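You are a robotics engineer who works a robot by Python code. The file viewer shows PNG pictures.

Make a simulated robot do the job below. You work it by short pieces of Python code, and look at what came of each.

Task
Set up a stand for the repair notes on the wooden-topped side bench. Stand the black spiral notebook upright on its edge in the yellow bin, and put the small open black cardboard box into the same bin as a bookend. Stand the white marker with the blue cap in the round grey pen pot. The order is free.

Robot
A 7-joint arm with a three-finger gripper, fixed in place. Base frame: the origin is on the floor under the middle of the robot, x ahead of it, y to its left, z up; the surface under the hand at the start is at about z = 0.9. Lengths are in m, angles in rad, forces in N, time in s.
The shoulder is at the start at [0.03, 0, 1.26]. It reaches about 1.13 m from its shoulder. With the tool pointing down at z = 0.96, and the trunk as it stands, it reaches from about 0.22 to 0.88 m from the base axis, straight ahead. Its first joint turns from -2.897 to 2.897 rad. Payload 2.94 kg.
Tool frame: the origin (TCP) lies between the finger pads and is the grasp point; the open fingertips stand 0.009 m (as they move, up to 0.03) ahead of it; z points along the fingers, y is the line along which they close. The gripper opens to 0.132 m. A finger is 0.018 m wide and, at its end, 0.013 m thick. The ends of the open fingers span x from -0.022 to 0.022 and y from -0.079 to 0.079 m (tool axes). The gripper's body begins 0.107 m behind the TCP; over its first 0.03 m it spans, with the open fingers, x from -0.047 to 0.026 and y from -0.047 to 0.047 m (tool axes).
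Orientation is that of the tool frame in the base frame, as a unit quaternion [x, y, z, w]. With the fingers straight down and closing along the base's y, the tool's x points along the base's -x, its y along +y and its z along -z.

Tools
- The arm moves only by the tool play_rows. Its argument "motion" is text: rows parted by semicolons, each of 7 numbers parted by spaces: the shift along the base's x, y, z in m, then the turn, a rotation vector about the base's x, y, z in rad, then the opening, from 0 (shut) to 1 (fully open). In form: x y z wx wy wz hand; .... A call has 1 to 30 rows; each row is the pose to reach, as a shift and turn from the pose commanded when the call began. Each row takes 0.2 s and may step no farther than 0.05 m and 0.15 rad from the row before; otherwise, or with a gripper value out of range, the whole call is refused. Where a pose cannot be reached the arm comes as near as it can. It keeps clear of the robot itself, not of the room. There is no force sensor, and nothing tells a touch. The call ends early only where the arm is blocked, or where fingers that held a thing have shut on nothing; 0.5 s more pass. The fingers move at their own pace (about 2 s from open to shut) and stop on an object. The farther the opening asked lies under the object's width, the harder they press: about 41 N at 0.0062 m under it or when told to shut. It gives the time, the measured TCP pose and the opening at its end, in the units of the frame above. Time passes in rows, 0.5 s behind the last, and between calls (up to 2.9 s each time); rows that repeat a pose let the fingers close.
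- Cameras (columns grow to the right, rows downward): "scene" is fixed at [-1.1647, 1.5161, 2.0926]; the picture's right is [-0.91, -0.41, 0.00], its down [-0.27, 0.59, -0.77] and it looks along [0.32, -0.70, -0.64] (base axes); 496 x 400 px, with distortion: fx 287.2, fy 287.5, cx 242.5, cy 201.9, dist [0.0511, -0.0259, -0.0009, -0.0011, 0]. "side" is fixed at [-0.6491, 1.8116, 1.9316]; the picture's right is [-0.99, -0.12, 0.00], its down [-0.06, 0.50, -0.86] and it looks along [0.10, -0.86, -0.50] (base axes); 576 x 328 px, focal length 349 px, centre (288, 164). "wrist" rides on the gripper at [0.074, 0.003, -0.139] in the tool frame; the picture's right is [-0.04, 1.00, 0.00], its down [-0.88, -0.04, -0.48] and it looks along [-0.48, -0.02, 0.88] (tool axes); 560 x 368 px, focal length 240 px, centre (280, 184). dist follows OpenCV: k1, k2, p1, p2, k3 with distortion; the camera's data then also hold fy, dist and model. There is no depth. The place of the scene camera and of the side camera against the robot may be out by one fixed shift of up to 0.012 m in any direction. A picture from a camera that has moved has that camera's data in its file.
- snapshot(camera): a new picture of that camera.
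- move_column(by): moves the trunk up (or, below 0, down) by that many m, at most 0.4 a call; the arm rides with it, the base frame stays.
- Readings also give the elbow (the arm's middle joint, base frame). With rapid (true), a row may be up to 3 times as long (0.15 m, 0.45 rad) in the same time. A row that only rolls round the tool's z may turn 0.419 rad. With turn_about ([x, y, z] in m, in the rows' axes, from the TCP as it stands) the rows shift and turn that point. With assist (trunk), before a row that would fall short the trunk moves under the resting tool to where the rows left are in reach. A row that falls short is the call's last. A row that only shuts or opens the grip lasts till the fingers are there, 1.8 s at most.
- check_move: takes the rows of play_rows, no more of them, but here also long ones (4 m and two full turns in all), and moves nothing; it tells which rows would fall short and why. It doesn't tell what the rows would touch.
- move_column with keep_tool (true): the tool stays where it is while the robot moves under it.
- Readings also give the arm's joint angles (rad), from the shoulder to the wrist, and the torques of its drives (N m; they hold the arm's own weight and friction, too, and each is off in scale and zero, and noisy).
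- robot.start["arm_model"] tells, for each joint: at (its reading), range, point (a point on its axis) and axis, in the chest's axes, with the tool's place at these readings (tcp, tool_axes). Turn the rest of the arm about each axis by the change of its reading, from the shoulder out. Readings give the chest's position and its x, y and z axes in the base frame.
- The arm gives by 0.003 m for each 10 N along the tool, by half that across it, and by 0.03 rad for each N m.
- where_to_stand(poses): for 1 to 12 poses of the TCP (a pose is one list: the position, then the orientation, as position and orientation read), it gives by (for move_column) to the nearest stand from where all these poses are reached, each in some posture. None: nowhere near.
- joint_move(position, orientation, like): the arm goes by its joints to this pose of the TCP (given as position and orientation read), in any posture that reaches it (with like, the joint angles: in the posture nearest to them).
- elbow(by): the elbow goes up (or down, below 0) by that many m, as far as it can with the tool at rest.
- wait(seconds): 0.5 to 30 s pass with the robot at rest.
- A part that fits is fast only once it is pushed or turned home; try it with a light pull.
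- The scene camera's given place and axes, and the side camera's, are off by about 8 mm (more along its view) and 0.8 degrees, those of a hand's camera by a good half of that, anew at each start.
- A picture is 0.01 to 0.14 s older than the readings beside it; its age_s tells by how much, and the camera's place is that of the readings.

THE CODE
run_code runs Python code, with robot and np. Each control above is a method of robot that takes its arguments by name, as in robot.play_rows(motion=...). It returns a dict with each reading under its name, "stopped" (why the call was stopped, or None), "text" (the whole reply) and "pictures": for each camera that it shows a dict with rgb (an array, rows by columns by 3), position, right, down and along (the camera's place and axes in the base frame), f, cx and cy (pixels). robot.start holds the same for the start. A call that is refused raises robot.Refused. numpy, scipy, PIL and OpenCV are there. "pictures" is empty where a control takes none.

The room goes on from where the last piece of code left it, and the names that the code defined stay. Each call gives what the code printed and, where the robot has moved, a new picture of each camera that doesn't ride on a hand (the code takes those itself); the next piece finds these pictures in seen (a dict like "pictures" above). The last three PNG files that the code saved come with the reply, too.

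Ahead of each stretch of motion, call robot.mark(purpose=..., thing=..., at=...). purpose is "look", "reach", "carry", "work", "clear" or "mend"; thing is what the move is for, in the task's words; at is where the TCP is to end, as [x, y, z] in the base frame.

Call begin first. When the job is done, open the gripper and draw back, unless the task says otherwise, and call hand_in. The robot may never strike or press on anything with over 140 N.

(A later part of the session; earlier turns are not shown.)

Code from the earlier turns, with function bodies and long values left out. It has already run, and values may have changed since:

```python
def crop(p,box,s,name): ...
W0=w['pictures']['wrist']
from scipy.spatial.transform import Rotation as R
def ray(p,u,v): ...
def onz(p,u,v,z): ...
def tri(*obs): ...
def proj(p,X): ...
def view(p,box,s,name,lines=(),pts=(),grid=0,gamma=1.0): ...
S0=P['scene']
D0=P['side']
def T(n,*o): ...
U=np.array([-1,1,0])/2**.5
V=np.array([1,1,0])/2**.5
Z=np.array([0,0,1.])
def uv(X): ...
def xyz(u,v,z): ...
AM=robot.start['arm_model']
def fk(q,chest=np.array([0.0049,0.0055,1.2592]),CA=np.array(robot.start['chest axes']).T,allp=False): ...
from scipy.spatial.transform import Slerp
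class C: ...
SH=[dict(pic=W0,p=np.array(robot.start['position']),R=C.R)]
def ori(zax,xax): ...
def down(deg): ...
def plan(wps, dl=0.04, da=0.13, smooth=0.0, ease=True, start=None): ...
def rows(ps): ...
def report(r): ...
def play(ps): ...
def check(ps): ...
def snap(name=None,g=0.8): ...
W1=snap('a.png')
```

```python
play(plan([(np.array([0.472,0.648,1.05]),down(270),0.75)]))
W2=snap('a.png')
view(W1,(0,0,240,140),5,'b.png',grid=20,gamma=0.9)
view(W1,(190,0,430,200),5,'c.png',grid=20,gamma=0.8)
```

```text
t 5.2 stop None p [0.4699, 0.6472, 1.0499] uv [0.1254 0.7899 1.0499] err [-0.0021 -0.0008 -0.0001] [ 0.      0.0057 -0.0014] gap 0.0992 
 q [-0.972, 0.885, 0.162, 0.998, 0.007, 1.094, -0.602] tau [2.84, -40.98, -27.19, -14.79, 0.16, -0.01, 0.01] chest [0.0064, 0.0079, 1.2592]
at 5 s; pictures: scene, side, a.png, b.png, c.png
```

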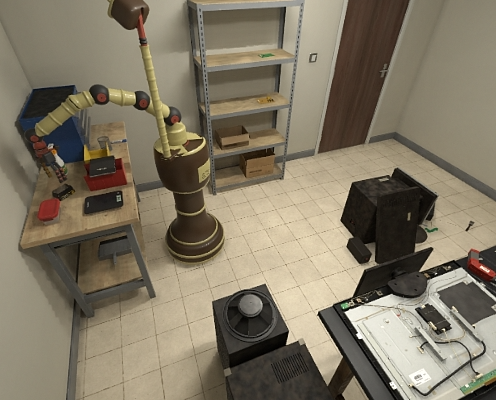

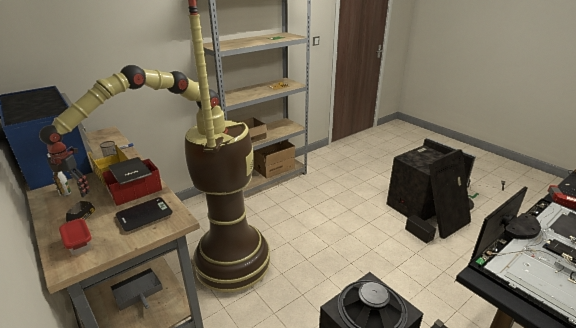

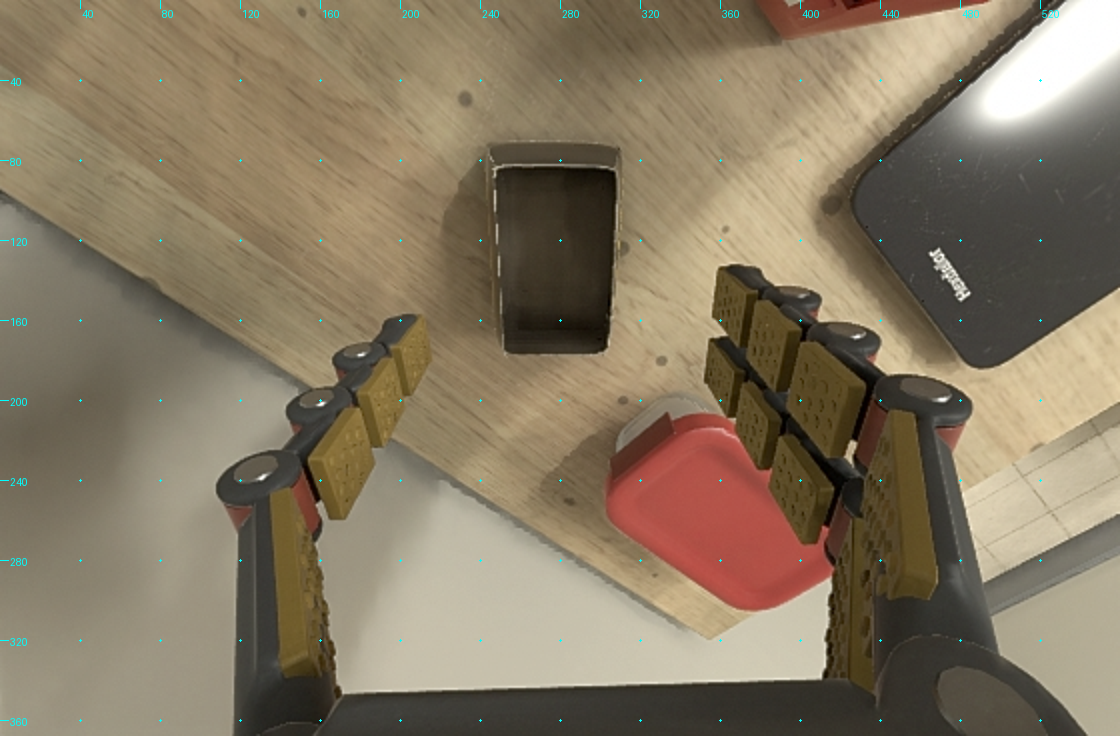

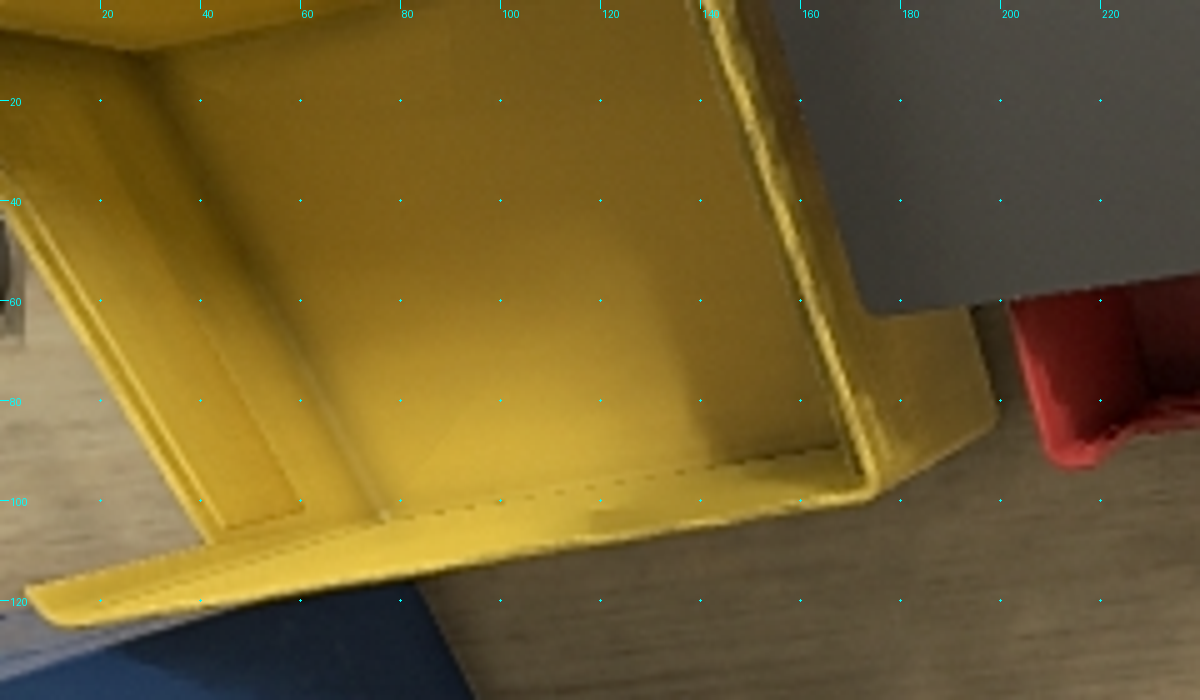

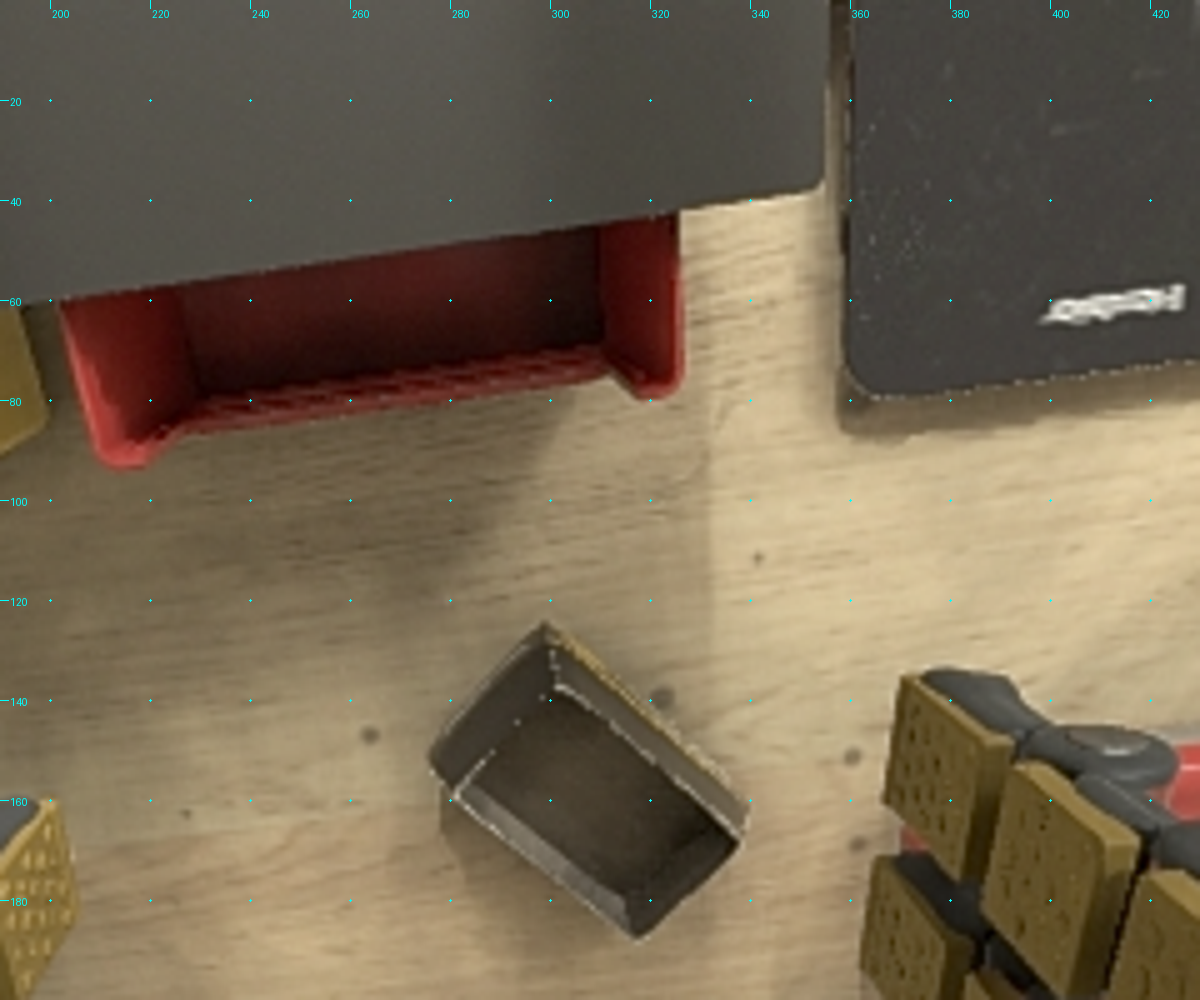

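```python
from scipy.optimize import least_squares
def blob(p,u,v,r=4):
    g=p['rgb'].astype(float).mean(2)
    x0,y0=int(u),int(v);ys,xs=np.mgrid[max(y0-r,0):y0+r+1,x0-r:x0+r+1];a=g[ys,xs]
    f=lambda t:(t[0]-t[1]*np.exp(-((xs+.5-t[2])**2+(ys+.5-t[3])**2)/(2*t[4]**2))-a).ravel()
    t=least_squares(f,[a.max(),30,u,v,1.5]).x;return (t[2],t[3])
OBS={}
for n,o in dict(k1=[(322.5,145.4),(264,147),(232.7,49.5)],k3=[(362.3,75),(341.6,111.3),(362.8,114.8)],k4=[(402.4,90.6),(360.4,151.2),(330.8,180.3)],k5=[(414.4,103),(361.6,168.8),(311.7,200.2)],k6=[(304.7,175),(227.2,162.8),(151,6)]).items():
    OBS[n]={i:(blob(SH[i]['pic'],*q) if (n,i)!=('k5',1) else q) for i,q in enumerate(o)};print(n,np.round(list(OBS[n].values()),1).tolist())
OBS['k7']={0:blob(W0,247.8,218.5,3),1:blob(W1,139,164.7,3)}
OBS['k8']={0:blob(W0,226.7,217.7,2),1:blob(W1,105.7,147.3,3)}
OBS.update(nA={0:(237,140.5),1:(172.5,64),'D':(108,165.7),'S':(90,159.3)},
nB={0:(155,74),'D':(138.5,157),'S':(113.7,155.7)},
nC={0:(331,31),1:(355,38),'D':(120,183),'S':(89.7,176)},
nD={'D':(151.7,172.8),'S':(115.5,171.6)},
yA={0:(179.5,235),1:(10,124),'D':(88.5,152),'S':(84.7,144.5)},
yB={0:(115,197),'D':(116,145),'S':(106.3,142)},
yC={0:(248,159.5),1:(174.5,98.5)},
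kyC={0:(252.5,139),1:(199.6,84.5)},
rA={0:(267,139),1:(211,92),'D':(102,173),'S':(84,164.3)},
rB={0:(140,31),'D':(149,159),'S':(121.5,158)},
rC={0:(330,71),1:(325.5,78.5),'D':(109,185),'S':(84,176.5)},
m1={0:(56,192.5),'D':(133,144.3),'S':(126.3,140.3)},
m2={0:(70,199.5),'D':(128.2,145.5),'S':(122,141)},
pot={'D':(107.5,144.2),'S':(103.2,138.7)},
b1={0:(344.5,118.5),1:(301,136.7),2:(308.5,83.5),'D':(88.7,202.8),'S':(70.5,186.3)},
b2={0:(391.5,118.5),1:(338.5,168),2:(304,176.5),'D':(76,214),'S':(58,194.3)},
b3={0:(386.5,146),1:(317.5,188),2:(251.5,176.5),'D':(66,213),'S':(52,192)},
b4={0:(341,146.3),1:(280.7,159),2:(246.5,83.5),'D':(80.3,201),'S':(65.3,183.7)})
def adj(p,t,Rt=None):
    q=dict(p);Rt=Rt or R.identity()
    dR=R.from_rotvec(Rt.apply(t[3:6]));q['position']=np.array(p['position'])+Rt.apply(t[:3])
    for k in('right','down','along'):q[k]=dR.apply(np.array(p[k]))
    return q
def BA(verbose=True):
    global CAL,PT,CAM
    names=list(OBS);nW=len(SH)
    def cams(x):
        c={'D':adj(D0,x[6:12]),'S':adj(S0,x[12:18])}
        for i,s in enumerate(SH): c[i]=adj(adj(s['pic'],x[:6],s['R']),x[19+6*i:25+6*i])
        return c
    n0=19+6*nW
    x0=np.zeros(n0);x0[18]=0.9;c=cams(x0)
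    X0=np.array([tri(*[(c[k],*q) for k,q in OBS[n].items()])[0] for n in names])
    def f(x):
        c=cams(x);X=x[n0:].reshape(-1,3);r=[x[:3]/0.003,x[3:6]/0.006,x[6:9]/0.012,x[9:12]/0.012,x[12:15]/0.012,x[15:18]/0.012,(x[19:n0].reshape(-1,6)/[.0007,.0007,.0007,.002,.002,.002]).ravel()]
        for n,Xi in zip(names,X):
            for k,q in OBS[n].items(): r.append((proj(c[k],Xi)[0]-q)/(0.3 if n[0]=='k' and n[1].isdigit() else 0.7))
            if n[0]=='k': r.append([(Xi[2]-x[18])/0.0005])
        return np.concatenate(r)
    s=least_squares(f,np.r_[x0,X0.ravel()],loss='soft_l1',x_scale=0.01)
    CAL=s.x[:19];CAM=cams(s.x);PT=dict(zip(names,s.x[n0:].reshape(-1,3)))
    print('cal',CAL,'cost',s.cost)
    if verbose:
        for n in names: print(n,PT[n],uv(PT[n]),np.round([np.linalg.norm(proj(CAM[k],PT[n])[0]-q) for k,q in OBS[n].items()],1))
BA()
view(W2,(220,55,340,190),7,'a.png',grid=10,gamma=0.6)
```

```text
k1 [[322.5, 145.4], [264.2, 147.1], [232.9, 49.8]]
k3 [[362.5, 75.2], [341.7, 111.7], [362.8, 114.8]]
k4 [[402.4, 90.8], [360.5, 151.5], [330.8, 180.4]]
k5 [[416.5, 103.0], [361.6, 168.8], [311.8, 201.5]]
k6 [[304.9, 175.0], [227.2, 162.8], [150.9, 6.1]]
cal [-0.0008 -0.0019 -0.0004 -0.0002 -0.0077 -0.0008  0.0053 -0.0037 -0.0036
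 -0.0083 -0.0021  0.0054  0.007  -0.002  -0.0023  0.0039  0.0038 -0.0057
  0.907 ] cost 48.68640820483406
k1 [0.5162 0.5708 0.9069] [0.0386 0.7686 0.9069] [0.2 0.1 0.1]
k3 [0.3745 0.6431 0.9069] [0.1899 0.7196 0.9069] [0.  0.3 0.1]
k4 [0.4069 0.7277 0.907 ] [0.2268 0.8023 0.907 ] [0.3 0.1 0.1]
k5 [0.4317 0.7599 0.907 ] [0.2321 0.8426 0.907 ] [0.5 0.9 0.1]
k6 [0.5892 0.5313 0.9069] [-0.041   0.7923  0.9069] [0.1 0.2 0. ]
k7 [0.6887 0.383  0.9069] [-0.2161  0.7578  0.9069] [7.4 0.3]
k8 [0.709  0.3232 0.907 ] [-0.2728  0.7299  0.907 ] [0.7 0.3]
nA [0.4516 0.405  1.0462] [-0.033   0.6057  1.0462] [1.4 0.7 0.2 0.2]
nB [0.3471 0.3014 1.0439] [-0.0324  0.4586  1.0439] [0.2 0.9 0.2]
nC [0.3058 0.5518 1.0469] [0.174  0.6064 1.0469] [0.3 0.4 0.8 0.5]
nD [0.1982 0.4458 1.0465] [0.1751 0.4554 1.0465] [0.1 0.1]
yA [0.6564 0.2583 1.0329] [-0.2815  0.6468  1.0329] [0.9 0.4 0.3 0.4]
yB [0.5589 0.1533 1.0289] [-0.2868  0.5036  1.0289] [0.  0.3 0.3]
yC [0.4944 0.4178 1.0237] [-0.0542  0.645   1.0237] [0.1 0.1]
kyC [0.4925 0.4148 0.907 ] [-0.0549  0.6415  0.907 ] [0.8 0.5]
rA [0.455  0.4539 1.0335] [-0.0008  0.6427  1.0335] [1.  0.7 0.4 0.4]
rB [0.2935 0.2909 1.0318] [-0.0019  0.4132  1.0318] [0.1 0.3 0.4]
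rC [0.3553 0.5564 1.0341] [0.1422 0.6446 1.0341] [0.8 0.5 0.4 0.7]
m1 [ 0.6032 -0.0751  0.9211] [-0.4796  0.3735  0.9211] [0.1 0.3 0.2]
m2 [ 0.623  -0.0482  0.9232] [-0.4746  0.4065  0.9232] [0.  0.2 0.2]
pot [0.6584 0.0904 0.9996] [-0.4016  0.5295  0.9996] [0.2 0.3]
b1 [0.4444 0.6006 0.9605] [0.1104 0.739  0.9605] [0.3 0.4 0.4 1.6 0.8]
b2 [0.4481 0.692  0.9612] [0.1725 0.8062 0.9612] [0.7 0.2 0.4 0.9 0.5]
b3 [0.5038 0.6908 0.9592] [0.1322 0.8448 0.9592] [0.3 0.3 0.2 0.4 0.2]
b4 [0.4989 0.598  0.961 ] [0.0701 0.7756 0.961 ] [0.5 0.3 0.1 0.5 0.1]
at 5 s; pictures: a.png
```

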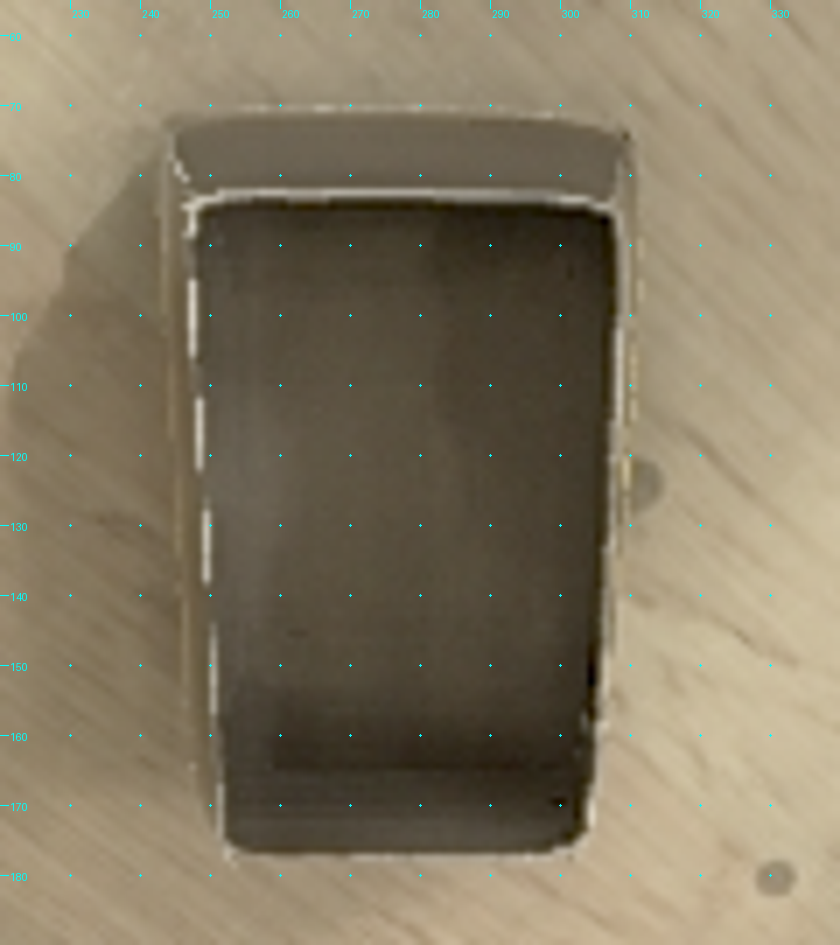

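```python
del OBS['k7'];BA(False)
def cal(i=-1): return adj(SH[i]['pic'],CAL[:6],SH[i]['R'])
def toolray(i,u,v):
    o,d=ray(cal(i),u,v);s=SH[i];return s['R'].inv().apply(o-s['p']),s['R'].inv().apply(d)
def ontool(i,u,v,ax,val):
    o,d=toolray(i,u,v);return o+d*(val-o[ax])/d[ax]
for i,gap,L,Rr in [(0,.132,[(180.5,167),(187,189),(166,186),(158,192),(128,224),(85,268)],[(392,139),(388,165),(385,176),(382,200),(413,155),(421,160),(448,184),(515,223)]),(2,.099,[(212,158),(215.5,178),(204,176),(198,179),(179,205),(145,245)],[(359.5,133.5),(356.5,158),(355,169),(352.5,191),(374,147),(378,150),(401,171),(445,206)])]:
    print(i)
    for q in L: print(' L',q,ontool(i,*q,1,-gap/2),ontool(i,*q,0,.009))
    for q in Rr: print(' R',q,ontool(i,*q,1,gap/2),ontool(i,*q,0,.022))
print('knuckle outer',[ontool(2,*q,0,.009) for q in [(190,166),(166,180),(143,205),(108,243)]],[ontool(2,*q,0,.022) for q in [(382,138),(411,150),(440,171),(486,205)]])
for z in (.907,.92,.93): 
    c=np.array([onz(CAM[2],*q,z) for q in [(242,71),(311,71.5),(307.5,165),(247,165)]]);print(z,c,c[0]-c[1])
print('floor',[uv(onz(CAM[1],*q,0.910)) for q in [(30,10),(76,0),(77,104),(167,89)]])
print('rim',[uv(onz(CAM[1],*q,1.031)) for q in [(141,0),(174.5,98.5),(100,112),(14,125)]])
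print('rim0',[uv(onz(CAM[0],*q,1.031)) for q in [(175,103.5),(248,159.5),(179.5,235),(115,197)]])
print('lip',uv(tri((CAM[1],42,108.5),(CAM[0],185,217))[0]),uv(tri((CAM[1],77,104),(CAM[0],196,200))[0]))
```

```text
cal [-0.0004 -0.0027 -0.0003 -0.0016 -0.0092 -0.001   0.005  -0.0035 -0.0031
 -0.0078 -0.0023  0.0054  0.0064 -0.0015 -0.0019  0.0045  0.0035 -0.0061
  0.907 ] cost 24.002929840425733
0
 L (180.5, 167) [ 0.0099 -0.066   0.0048] [ 0.009  -0.0669  0.0068]
 L (187, 189) [-0.0073 -0.066   0.0057] [ 0.009  -0.0524 -0.0234]
 L (166, 186) [ 0.009  -0.066  -0.0188] [ 0.009  -0.066  -0.0189]
 L (158, 192) [ 0.0105 -0.066  -0.0281] [ 0.009  -0.0676 -0.0255]
 L (128, 224) [ 0.0116 -0.066  -0.0565] [ 0.009  -0.0688 -0.0531]
 L (85, 268) [ 0.0131 -0.066  -0.0816] [ 0.009  -0.0705 -0.0778]
 R (392, 139) [ 0.0248  0.066  -0.0012] [0.022  0.0698 0.0068]
 R (388, 165) [ 0.0085  0.066  -0.0024] [ 0.022   0.0525 -0.0307]
 R (385, 176) [ 0.0002  0.066  -0.0012] [ 0.022   0.0467 -0.0421]
 R (382, 200) [-0.0167  0.066  -0.0033] [ 0.022   0.0382 -0.0613]
 R (413, 155) [ 0.025   0.066  -0.0266] [ 0.022   0.07   -0.0197]
 R (421, 160) [ 0.0255  0.066  -0.0341] [ 0.022   0.0707 -0.0265]
 R (448, 184) [ 0.0243  0.066  -0.0553] [ 0.022   0.0691 -0.0514]
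 R (515, 223) [ 0.0278  0.066  -0.0844] [ 0.022   0.0743 -0.0775]
2
 L (212, 158) [ 0.0101 -0.0495  0.0148] [ 0.009  -0.0503  0.0174]
 L (215.5, 178) [-0.0052 -0.0495  0.014 ] [ 0.009  -0.0405 -0.014 ]
 L (204, 176) [ 0.0073 -0.0495 -0.0074] [ 0.009  -0.0482 -0.0107]
 L (198, 179) [ 0.0106 -0.0495 -0.0176] [ 0.009  -0.0508 -0.0144]
 L (179, 205) [ 0.0121 -0.0495 -0.0465] [ 0.009  -0.052  -0.0418]
 L (145, 245) [ 0.0156 -0.0495 -0.0767] [ 0.009  -0.0552 -0.0695]
 R (359.5, 133.5) [0.0247 0.0495 0.0107] [0.022  0.0522 0.019 ]
 R (356.5, 158) [0.0077 0.0495 0.0107] [ 0.022   0.0386 -0.0224]
 R (355, 169) [-0.0007  0.0495  0.0111] [ 0.022   0.0342 -0.0356]
 R (352.5, 191) [-0.0183  0.0495  0.0107] [ 0.022   0.0277 -0.0559]
 R (374, 147) [ 0.0253  0.0495 -0.0161] [ 0.022   0.053  -0.0073]
 R (378, 150) [ 0.0258  0.0495 -0.0219] [ 0.022   0.0535 -0.0123]
 R (401, 171) [ 0.0266  0.0495 -0.0487] [ 0.022   0.0544 -0.0395]
 R (445, 206) [ 0.029   0.0495 -0.0784] [ 0.022   0.0573 -0.0686]
knuckle outer [array([ 0.009 , -0.0619,  0.005 ]), array([ 0.009 , -0.07  , -0.0142]), array([ 0.009 , -0.0705, -0.0406]), array([ 0.009 , -0.071 , -0.0676])] [array([0.022 , 0.0633, 0.0079]), array([ 0.022 ,  0.0711, -0.0142]), array([ 0.022 ,  0.0715, -0.041 ]), array([ 0.022 ,  0.0717, -0.0689])]
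0.907 [[0.5097 0.5908 0.907 ]
 [0.4361 0.5945 0.907 ]
 [0.4386 0.7039 0.907 ]
 [0.5164 0.7003 0.907 ]] [ 0.0736 -0.0037  0.    ]
0.92 [[0.5079 0.5901 0.92  ]
 [0.4377 0.5936 0.92  ]
 [0.44   0.698  0.92  ]
 [0.5143 0.6945 0.92  ]] [ 0.0702 -0.0035  0.    ]
0.93 [[0.5065 0.5895 0.93  ]
 [0.4389 0.5929 0.93  ]
 [0.4412 0.6934 0.93  ]
 [0.5126 0.6901 0.93  ]] [ 0.0676 -0.0034  0.    ]
floor [array([-0.2768,  0.5067,  0.91  ]), array([-0.2015,  0.5042,  0.91  ]), array([-0.2798,  0.6445,  0.91  ]), array([-0.1115,  0.641 ,  0.91  ])]
rim [array([-0.0526,  0.5413,  1.031 ]), array([-0.0513,  0.6443,  1.031 ]), array([-0.1548,  0.6481,  1.031 ]), array([-0.2788,  0.6494,  1.031 ])]
rim0 [array([-0.0547,  0.4989,  1.031 ]), array([-0.0514,  0.6437,  1.031 ]), array([-0.2838,  0.6453,  1.031 ]), array([-0.285 ,  0.5041,  1.031 ])]
lip [-0.303   0.64    0.9542] [-0.2978  0.644   0.8851]
at 5 s; pictures: none, as the robot has not moved
```

```python
robot.mark(purpose='reach',thing='small open black cardboard box',at=[0.475,0.645,0.941])
pg=np.array([0.4755,0.645,0.941]);Rg=down(267.3)
ps=plan([(pg+[0,0,0.05],Rg,0.72),(pg,Rg,0.70)],dl=0.03)
play(ps+[(pg,Rg,0.47)])
W3=snap('a.png')
```

```text
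t 7.6 stop None p [0.4736, 0.643, 0.9419] uv [0.1198 0.7896 0.9419] err [-0.0019 -0.002   0.0009] [-0.0014  0.0014  0.0047] gap 0.0723 
 q [-0.967, 0.995, 0.22, 0.972, 0.0, 0.951, -0.56] tau [1.38, -39.83, -26.17, -14.07, 0.08, 0.52, 0.22] chest [0.0065, 0.0075, 1.2592]
at 8 s; pictures: scene, side, a.png
```

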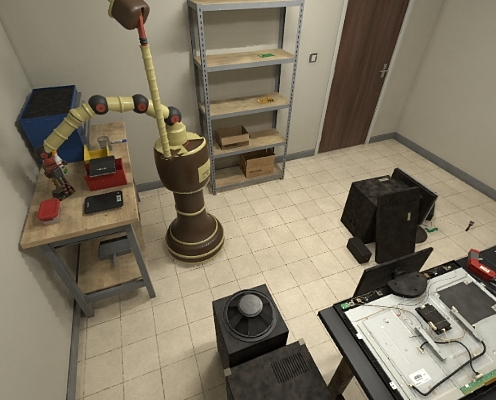

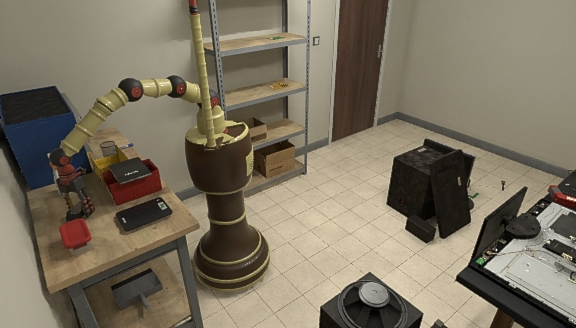

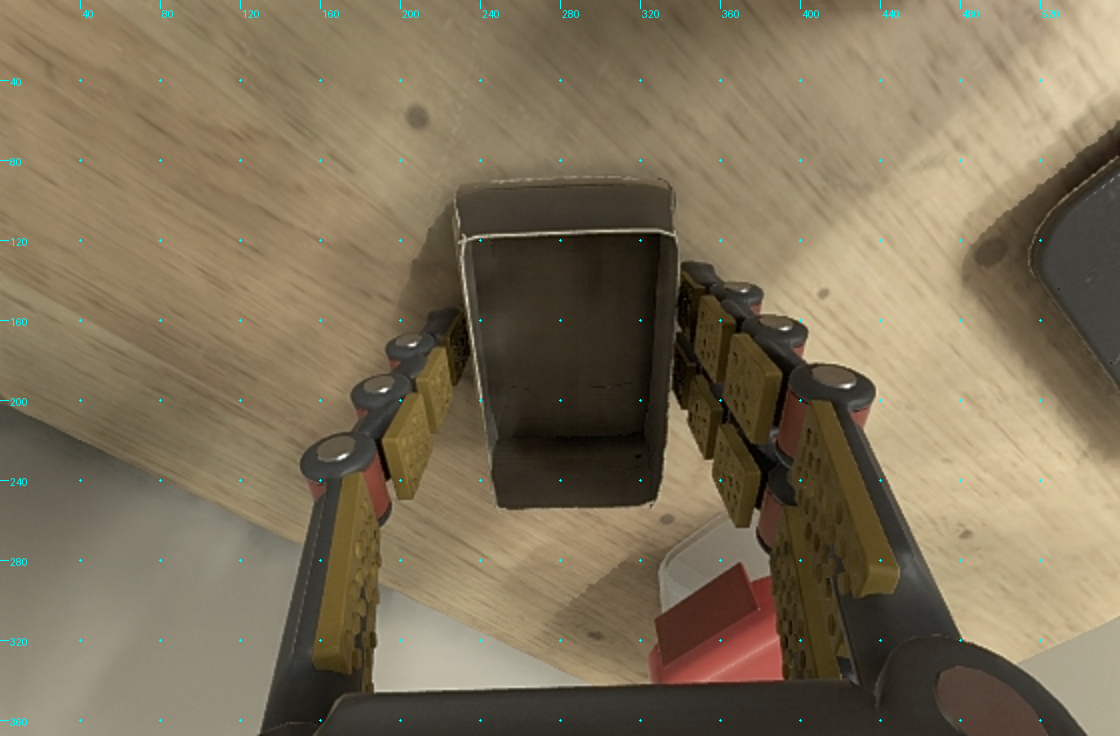

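```python
c3=cal()
top=np.array([onz(c3,*q,.9605) for q in [(230.5,119),(338,115),(329,252),(248,254)]]);print(top,top.mean(0))
for z in (.907,.915,.925): print(z,onz(c3,282,88,z),onz(c3,226.5,100,z),onz(c3,338,100,z))
print('box centre in tool',SH[-1]['R'].inv().apply(top.mean(0)-SH[-1]['p']))
robot.mark(purpose='carry',thing='small open black cardboard box',at=list(xyz(-0.165,0.584,0.945)))
ps=plan([(pg+[0,0,0.09],Rg,0.47),(xyz(0.085,0.74,1.115),down(258),0.47),(xyz(-0.03,0.62,1.125),down(235),0.47),(xyz(-0.165,0.58,1.10),down(225),0.47)],smooth=1.2)
play(ps)
W4=snap('a.png')
```

```text
[[0.4976 0.5973 0.9605]
 [0.4439 0.6001 0.9605]
 [0.4474 0.6925 0.9605]
 [0.5028 0.6893 0.9605]] [0.4729 0.6448 0.9605]
0.907 [0.4706 0.5917 0.907 ] [0.5098 0.5961 0.907 ] [0.4324 0.603  0.907 ]
0.915 [0.4706 0.5907 0.915 ] [0.508  0.5949 0.915 ] [0.4341 0.6015 0.915 ]
0.925 [0.4706 0.5895 0.925 ] [0.5057 0.5934 0.925 ] [0.4363 0.5996 0.925 ]
box centre in tool [-0.0017  0.0008 -0.0186]
t 11.1 stop None p [0.5265, 0.293, 1.1021] uv [-0.1651  0.5795  1.1021] err [-0.0003 -0.0004  0.0021] [0.     0.     0.0031] gap 0.0723 
 q [-0.531, 0.283, 0.391, 1.641, 0.002, 0.819, -0.26] tau [2.91, -30.44, -25.23, -14.98, 0.24, -0.03, -0.17] chest [0.0054, 0.0046, 1.259]
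at 11 s; pictures: scene, side, a.png
```

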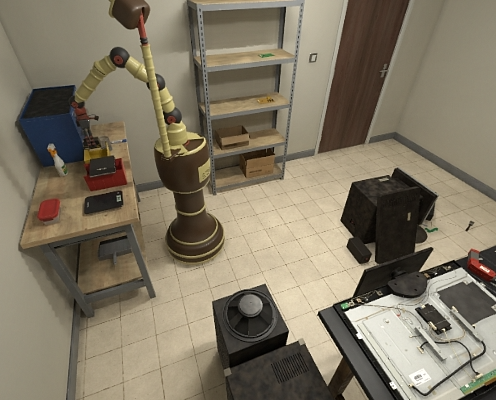

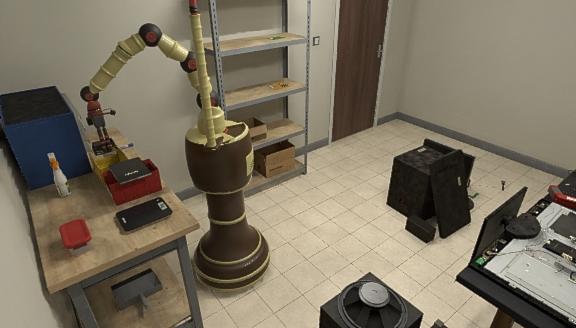

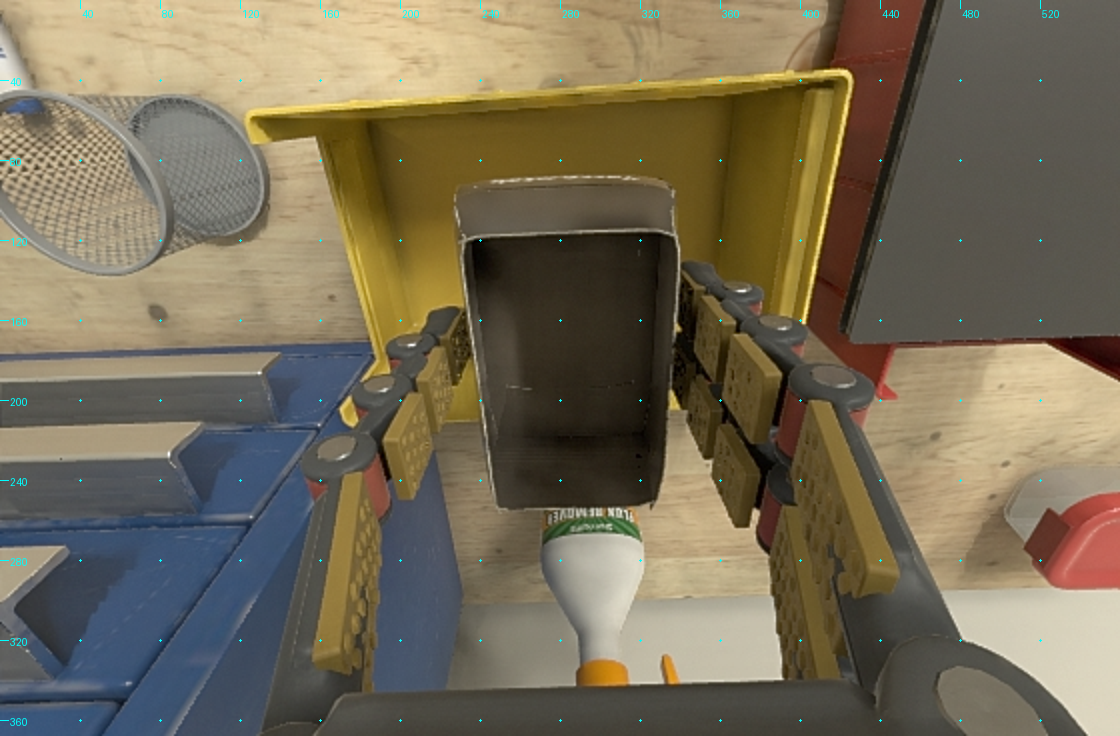

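```python
view(W4,(110,30,260,230),5,'a.png',grid=10,gamma=0.9)
view(W4,(320,0,480,220),5,'b.png',grid=10,gamma=0.8)
view(W4,(0,0,150,170),6,'c.png',grid=10,gamma=0.9)
c4=cal()
print([uv(onz(c4,*q,1.031)) for q in [(125,57),(280,43),(280,47),(423,35),(225,210),(338,205),(405,150),(175,212)]])
print([uv(onz(c4,*q,1.046)) for q in [(426,171),(472,0),(560,169)]])
```

```text
[array([-0.2845,  0.5044,  1.031 ]), array([-0.1648,  0.4995,  1.031 ]), array([-0.1649,  0.5021,  1.031 ]), array([-0.0586,  0.4983,  1.031 ]), array([-0.2287,  0.65  ,  1.031 ]), array([-0.1095,  0.648 ,  1.031 ]), array([-0.0525,  0.589 ,  1.031 ]), array([-0.2823,  0.6506,  1.031 ])]
[array([-0.0374,  0.6038,  1.046 ]), array([-0.0393,  0.4803,  1.046 ]), array([0.0819, 0.6063, 1.046 ])]
at 11 s; pictures: a.png, b.png, c.png
```

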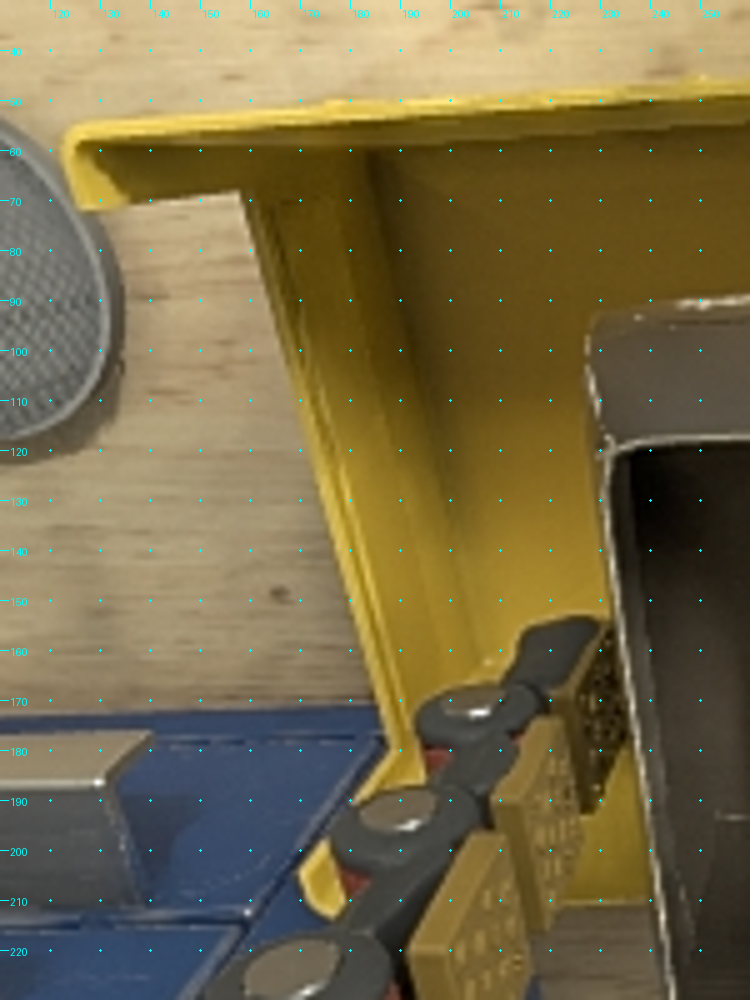

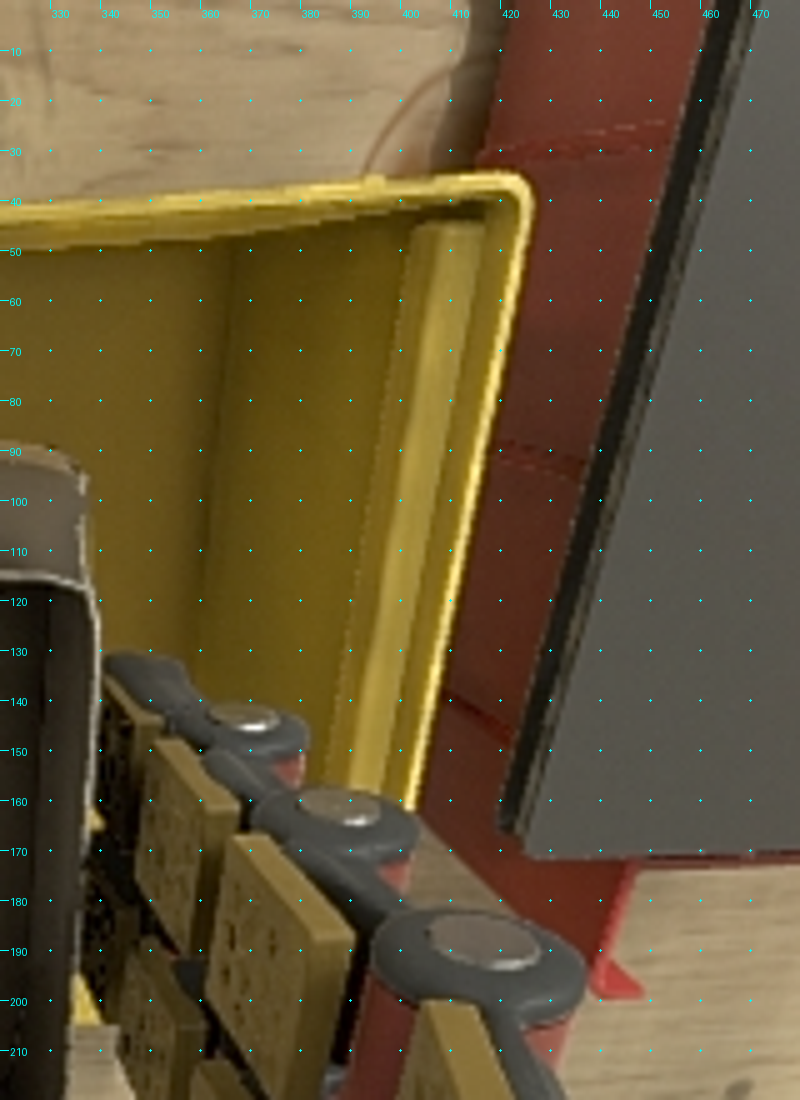

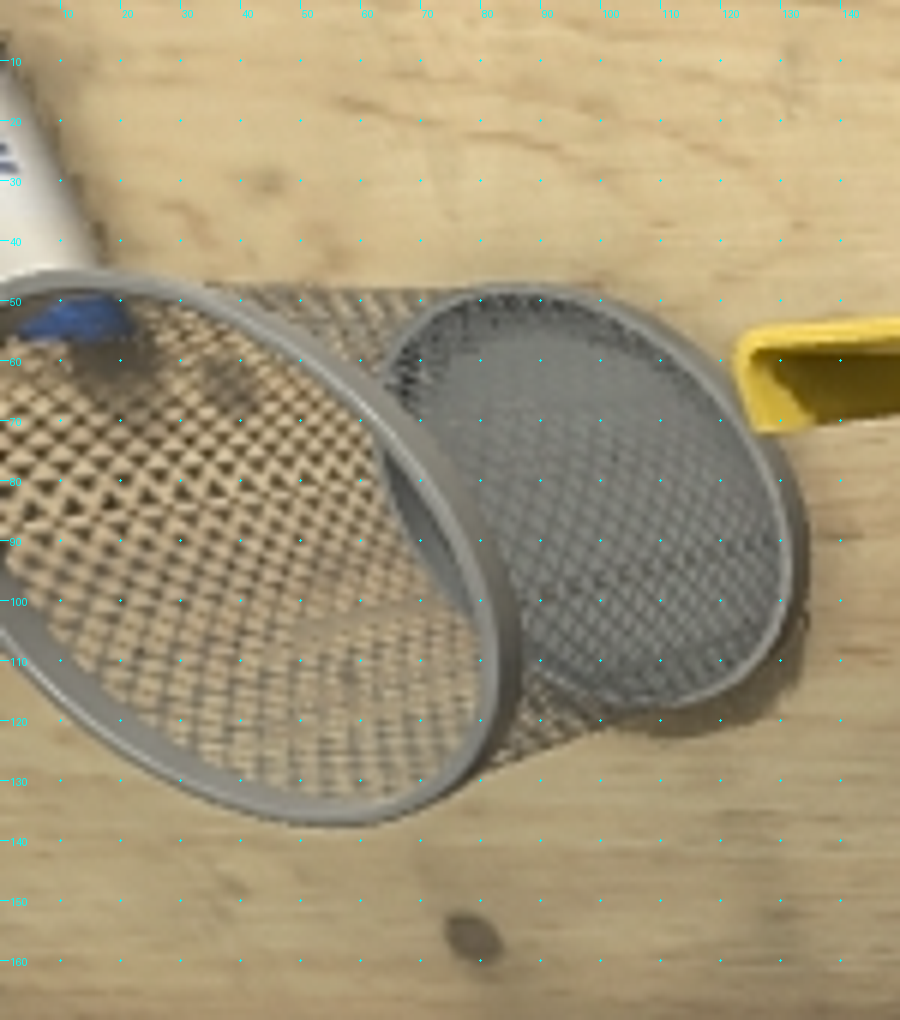

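```python
for n,q in dict(k1=(208.7,58.5),k3=(412,146.7),k4=(333.7,259.7),k5=(297.8,317.7)).items(): OBS[n][3]=q
OBS['k5'][0]=(414.4,103);OBS['k5'][2]=(311.7,200.2)
for n,q in dict(nA=(424.5,171.8),yB=(124.5,57),yA=(176.5,212),rA=(447,199)).items(): OBS[n][4]=q
OBS['yD']={0:(175,103.5),4:(425,35.5)}
OBS['fl1']={1:(30,10),4:(184,58.5)}
OBS['lip']={1:(42,108.5),0:(185,217),4:(188,180)}
BA()
c4=CAM[4]
zr=PT['yD'][2]
print([uv(onz(c4,*q,zr)) for q in [(150,53),(150,56),(250,46),(250,49),(330,40),(330,43.5),(410,34.5),(410,38),(230,211),(338,205.3),(405,150),(175,212)]])
print('floor',[uv(onz(c4,*q,.91)) for q in [(184,58.5),(250,55.5),(330,50),(367,47.5),(359,135)]])
print('ledge',[uv(onz(c4,*q,1.0)) for q in [(404,45),(390,157)]])
```

```text
cal [-0.002  -0.0029 -0.0003 -0.0062 -0.0045 -0.0027  0.0069 -0.0099 -0.0036
 -0.0054 -0.0031  0.0059  0.0092 -0.0062 -0.0029  0.0065  0.0031 -0.0054
  0.9125] cost 440.0051393495414
k1 [0.5134 0.5718 0.9125] [0.0412 0.7673 0.9125] [0.2 0.1 0.5 0.3]
k3 [0.3732 0.6424 0.9128] [0.1904 0.7182 0.9128] [ 0.4  0.3  1.  30.4]
k4 [0.406  0.727  0.9123] [0.227  0.8012 0.9123] [0.2 0.3 0.2 9.1]
k5 [0.4307 0.7567 0.9127] [0.2305 0.8396 0.9127] [ 0.3  0.4  0.4 38. ]
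k6 [0.5856 0.5328 0.9125] [-0.0373  0.7909  0.9125] [0.1 0.3 0.1]
k8 [0.7032 0.3281 0.9126] [-0.2652  0.7292  0.9126] [0.4 0.2]
nA [0.4535 0.4048 1.0418] [-0.0345  0.607   1.0418] [1.7 0.4 0.5 0.5 0.2]
nB [0.3475 0.3021 1.043 ] [-0.0321  0.4594  1.043 ] [0.2 0.9 0.1]
nC [0.3058 0.5528 1.0468] [0.1746 0.6071 1.0468] [0.3 0.4 0.8 0.5]
nD [0.1988 0.4466 1.046 ] [0.1752 0.4564 1.046 ] [0.1 0.1]
yA [0.654  0.2623 1.0339] [-0.277   0.648   1.0339] [1.2 0.5 0.3 0.4 0.1]
yB [0.5584 0.1555 1.0279] [-0.2849  0.5048  1.0279] [0.2 0.3 0.3 0.1]
yC [0.496  0.4185 1.0198] [-0.0548  0.6466  1.0198] [0.1 0.1]
kyC [0.4905 0.4175 0.9125] [-0.0516  0.642   0.9125] [0.8 0.5]
rA [0.4542 0.4553 1.0346] [0.0008 0.6432 1.0346] [0.7 1.  0.6 0.3 0.5]
rB [0.2939 0.2916 1.031 ] [-0.0016  0.414   1.031 ] [0.1 0.3 0.3]
rC [0.3553 0.5574 1.0342] [0.1429 0.6454 1.0342] [0.8 0.6 0.4 0.8]
m1 [ 0.6027 -0.071   0.9197] [-0.4764  0.376   0.9197] [0.1 0.2 0.1]
m2 [ 0.6222 -0.0439  0.9222] [-0.471   0.4089  0.9222] [0.1 0.2 0.1]
pot [0.6582 0.0923 0.9985] [-0.4001  0.5307  0.9985] [0.2 0.3]
b1 [0.4434 0.6014 0.9631] [0.1118 0.7388 0.9631] [0.4 0.5 0.5 1.8 0.9]
b2 [0.447  0.6928 0.9631] [0.1738 0.806  0.9631] [0.6 0.4 0.6 0.9 0.6]
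b3 [0.5026 0.6917 0.9607] [0.1337 0.8445 0.9607] [0.5 0.3 0.1 0.3 0.3]
b4 [0.4977 0.599  0.9624] [0.0716 0.7755 0.9624] [0.8 0.2 0.2 0.5 0.1]
yD [0.3912 0.3144 1.0287] [-0.0543  0.4989  1.0287] [0.5 0.2]
fl1 [0.5585 0.1595 0.9024] [-0.2821  0.5076  0.9024] [1.1 0.6]
lip [0.6529 0.2528 0.9732] [-0.2829  0.6404  0.9732] [0.6 1.1 1.1]
[array([-0.2639,  0.5028,  1.0287]), array([-0.2645,  0.5048,  1.0287]), array([-0.1865,  0.5009,  1.0287]), array([-0.1867,  0.5029,  1.0287]), array([-0.1257,  0.4991,  1.0287]), array([-0.1255,  0.5014,  1.0287]), array([-0.0658,  0.4978,  1.0287]), array([-0.0653,  0.5   ,  1.0287]), array([-0.2225,  0.6524,  1.0287]), array([-0.1077,  0.6498,  1.0287]), array([-0.05  ,  0.5902,  1.0287]), array([-0.2813,  0.6513,  1.0287])]
floor [array([-0.2799,  0.5082,  0.91  ]), array([-0.1995,  0.5079,  0.91  ]), array([-0.1029,  0.5056,  0.91  ]), array([-0.0587,  0.5046,  0.91  ]), array([-0.0553,  0.6123,  0.91  ])]
ledge [array([-0.0558,  0.5043,  1.    ]), array([-0.0488,  0.609 ,  1.    ])]
at 11 s; pictures: none, as the robot has not moved
```

```python
for n in ('k1','k3','k4','k5'): del OBS[n][3]
BA(False)
for n in ('k1','k3','k4','k5'): print(n,proj(CAM[3],PT[n]))
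for n in PT: print(n,uv(PT[n]),np.round([np.linalg.norm(proj(CAM[k],PT[n])[0]-q) for k,q in OBS[n].items()],1))
view(CAM[3],(0,0,560,368),2,'a.png',pts=[PT[n] for n in ('k1','k3','k4','k5')])
print({k:v for k,v in W3.items() if k!='rgb'})
```

```text
cal [-0.0015 -0.0031 -0.0004 -0.003  -0.007  -0.0027  0.0038 -0.0041 -0.0042
 -0.0081 -0.0028  0.0064  0.0055 -0.003  -0.0026  0.0041  0.0035 -0.0045
  0.9072] cost 26.05722764684849
k1 [[208.5244  59.9401]]
k3 [[411.9991 147.2382]]
k4 [[361.3205 235.3576]]
k5 [[334.077  260.1159]]
k1 [0.0387 0.7694 0.9072] [0.1 0.1 0. ]
k3 [0.1899 0.72   0.9072] [0.1 0.1 0.2]
k4 [0.2271 0.8027 0.9073] [0.1 0.  0. ]
k5 [0.2306 0.8414 0.9073] [0.2 0.1 0.2]
k6 [-0.0407  0.7932  0.9072] [0.1 0.2 0. ]
k8 [-0.272   0.7313  0.9073] [0.5 0.3]
nA [-0.0357  0.6068  1.042 ] [1.7 0.4 0.4 0.4 0.2]
nB [-0.0335  0.459   1.0432] [0.2 0.9 0.1]
nC [0.1737 0.6069 1.0458] [0.3 0.4 0.7 0.4]
nD [0.1746 0.456  1.0458] [0.1 0.1]
yA [-0.2781  0.6479  1.035 ] [1.3 0.6 0.3 0.3 0.2]
yB [-0.2852  0.5048  1.0301] [0.3 0.2 0.4 0.1]
yC [-0.0564  0.6466  1.0194] [0.1 0.1]
kyC [-0.055   0.6425  0.9072] [0.8 0.5]
rA [-0.0004  0.6431  1.0346] [0.7 1.  0.7 0.3 0.5]
rB [-0.003   0.4135  1.0311] [0.1 0.3 0.3]
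rC [0.1419 0.6452 1.0332] [0.8 0.5 0.5 0.7]
m1 [-0.4804  0.3753  0.92  ] [0.1 0.2 0.1]
m2 [-0.4751  0.4083  0.9224] [0.1 0.2 0.1]
pot [-0.4019  0.5308  0.9992] [0.2 0.3]
b1 [0.1104 0.7397 0.9603] [0.4 0.4 0.4 1.7 0.8]
b2 [0.1727 0.8069 0.961 ] [0.5 0.3 0.4 0.9 0.5]
b3 [0.1325 0.8456 0.959 ] [0.4 0.3 0.2 0.4 0.2]
b4 [0.0701 0.7765 0.9606] [0.6 0.3 0.1 0.5 0.1]
yD [-0.0558  0.4989  1.0291] [0.3 0.1]
fl1 [-0.2833  0.508   0.9041] [1.1 0.6]
lip [-0.284   0.6405  0.9747] [0.5 1.1 0.9]
{'position': array([0.468 , 0.5697, 1.0817]), 'right': array([-0.9961,  0.0884,  0.0016]), 'down': array([0.0786, 0.877 , 0.4739]), 'along': array([ 0.0405,  0.4723, -0.8806]), 'f': 240.4, 'cx': 280.0, 'cy': 184.0, 'age_s': 0.09}
at 11 s; pictures: a.png
```

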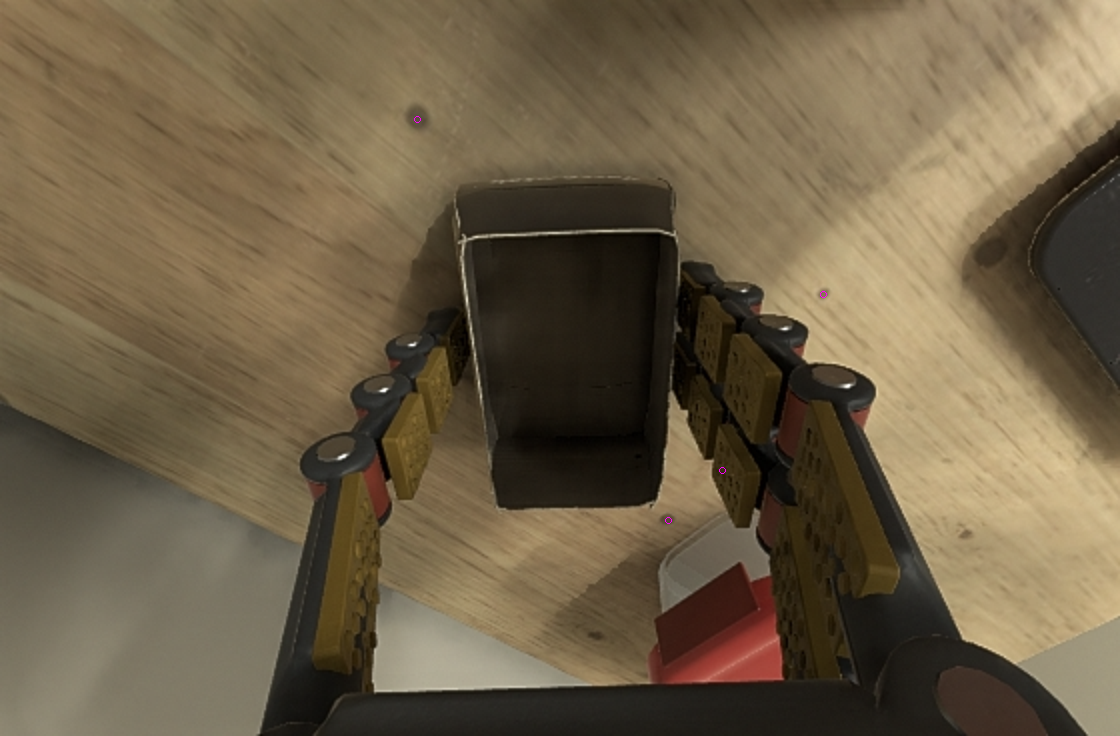

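```python
for n,q in dict(k1=(208.7,58.5),k3=(412,146.7),k5=(333.7,259.7)).items(): OBS[n][3]=q
BA(False)
c3=CAM[3]
top=np.array([onz(c3,*q,.9603) for q in [(230.5,119),(338,115),(329,252),(248,254)]])
bc=SH[3]['R'].inv().apply(top.mean(0)-SH[3]['p']);print('box centre in tool',bc)
Rb=down(226.5);pb=xyz(-0.168,0.5852+bc[0],0.944)
robot.mark(purpose='carry',thing='small open black cardboard box',at=list(pb))
play(plan([(pb+[0,0,0.12],Rb,0.47),(pb,Rb,0.47)],dl=0.025))
W5=snap('a.png')
```

```text
cal [-0.002  -0.0032 -0.0004 -0.0031 -0.0061 -0.0031  0.0039 -0.0042 -0.0043
 -0.0082 -0.0026  0.0066  0.0056 -0.0032 -0.0026  0.0039  0.0036 -0.0043
  0.9071] cost 26.665730975456103
box centre in tool [-0.0032  0.0007 -0.0184]
t 13.2 stop None p [0.5277, 0.2909, 0.9452] uv [-0.1674  0.5788  0.9452] err [-0.0026 -0.0018  0.0012] [ 0.001   0.0026 -0.0042] gap 0.0723 
 q [-0.527, 0.483, 0.511, 1.583, 0.003, 0.56, -0.281] tau [2.75, -32.9, -24.57, -11.93, 0.45, -0.08, 0.09] chest [0.0059, 0.0042, 1.259]
at 13 s; pictures: scene, side, a.png
```

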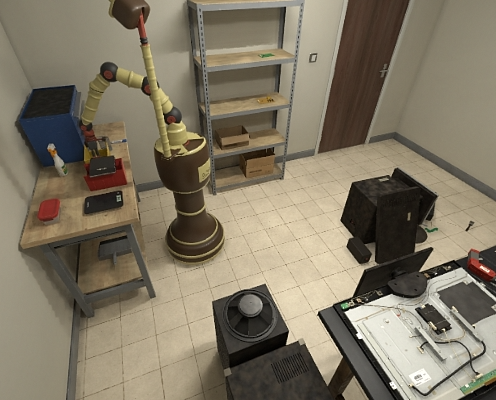

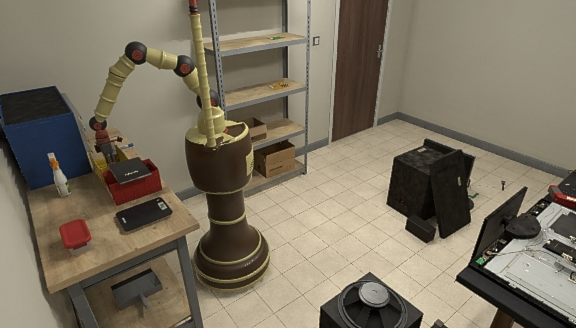

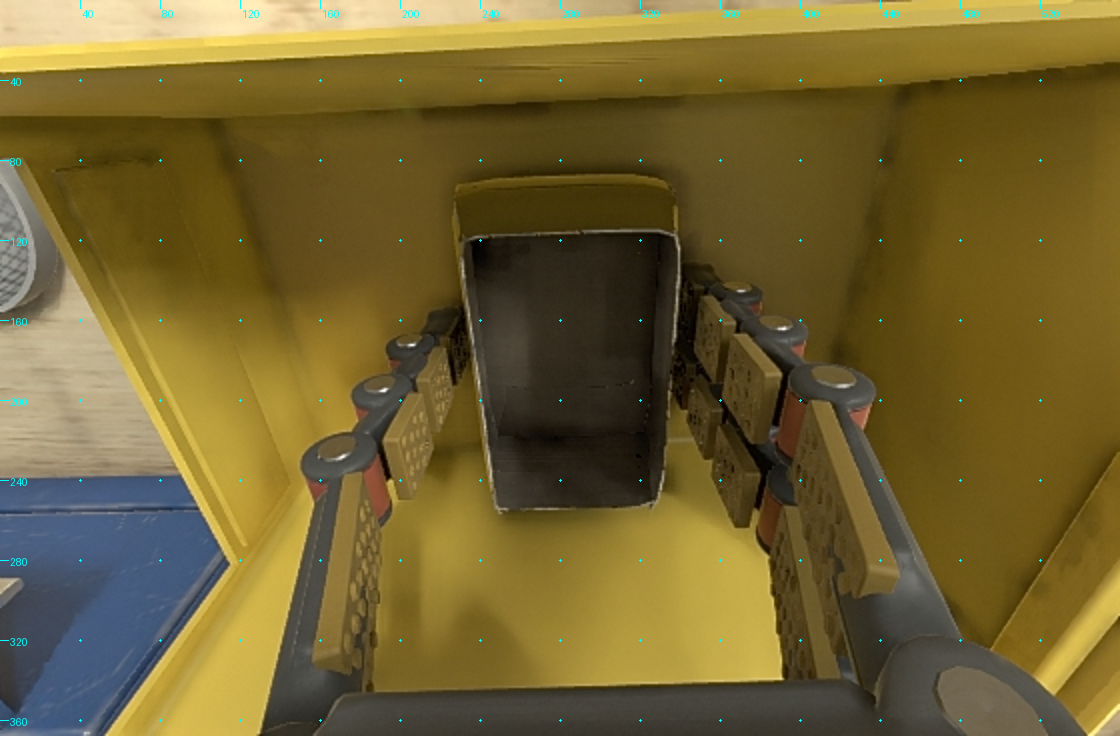

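```python
c5=cal()
print('floor',[uv(onz(c5,*q,.91)) for q in [(110,59),(280,51),(450,42),(232,224),(340,220)]])
print('rim',[uv(onz(c5,*q,1.030)) for q in [(40,22),(40,34),(280,10),(280,22),(520,10)]])
print('box front',[uv(onz(c5,282,87,z)) for z in (.91,.92,.93)])
top=np.array([uv(onz(c5,*q,.9635)) for q in [(231,119),(339,115),(328,253),(249,256)]]);print(top,top.mean(0))
view(W5,(190,30,390,280),4,'a.png',grid=10,gamma=0.8)
```

```text
floor [array([-0.2779,  0.5102,  0.91  ]), array([-0.168 ,  0.5079,  0.91  ]), array([-0.0607,  0.505 ,  0.91  ]), array([-0.2146,  0.6453,  0.91  ]), array([-0.1162,  0.6431,  0.91  ])]
rim [array([-0.2145,  0.5027,  1.03  ]), array([-0.2155,  0.5047,  1.03  ]), array([-0.1685,  0.5017,  1.03  ]), array([-0.1685,  0.5036,  1.03  ]), array([-0.1231,  0.5026,  1.03  ])]
box front [array([-0.1671,  0.5294,  0.91  ]), array([-0.1672,  0.5282,  0.92  ]), array([-0.1673,  0.527 ,  0.93  ])]
[[-0.1935  0.5376  0.9635]
 [-0.1393  0.5367  0.9635]
 [-0.1377  0.6301  0.9635]
 [-0.1921  0.6316  0.9635]] [-0.1657  0.584   0.9635]
at 13 s; pictures: a.png
```

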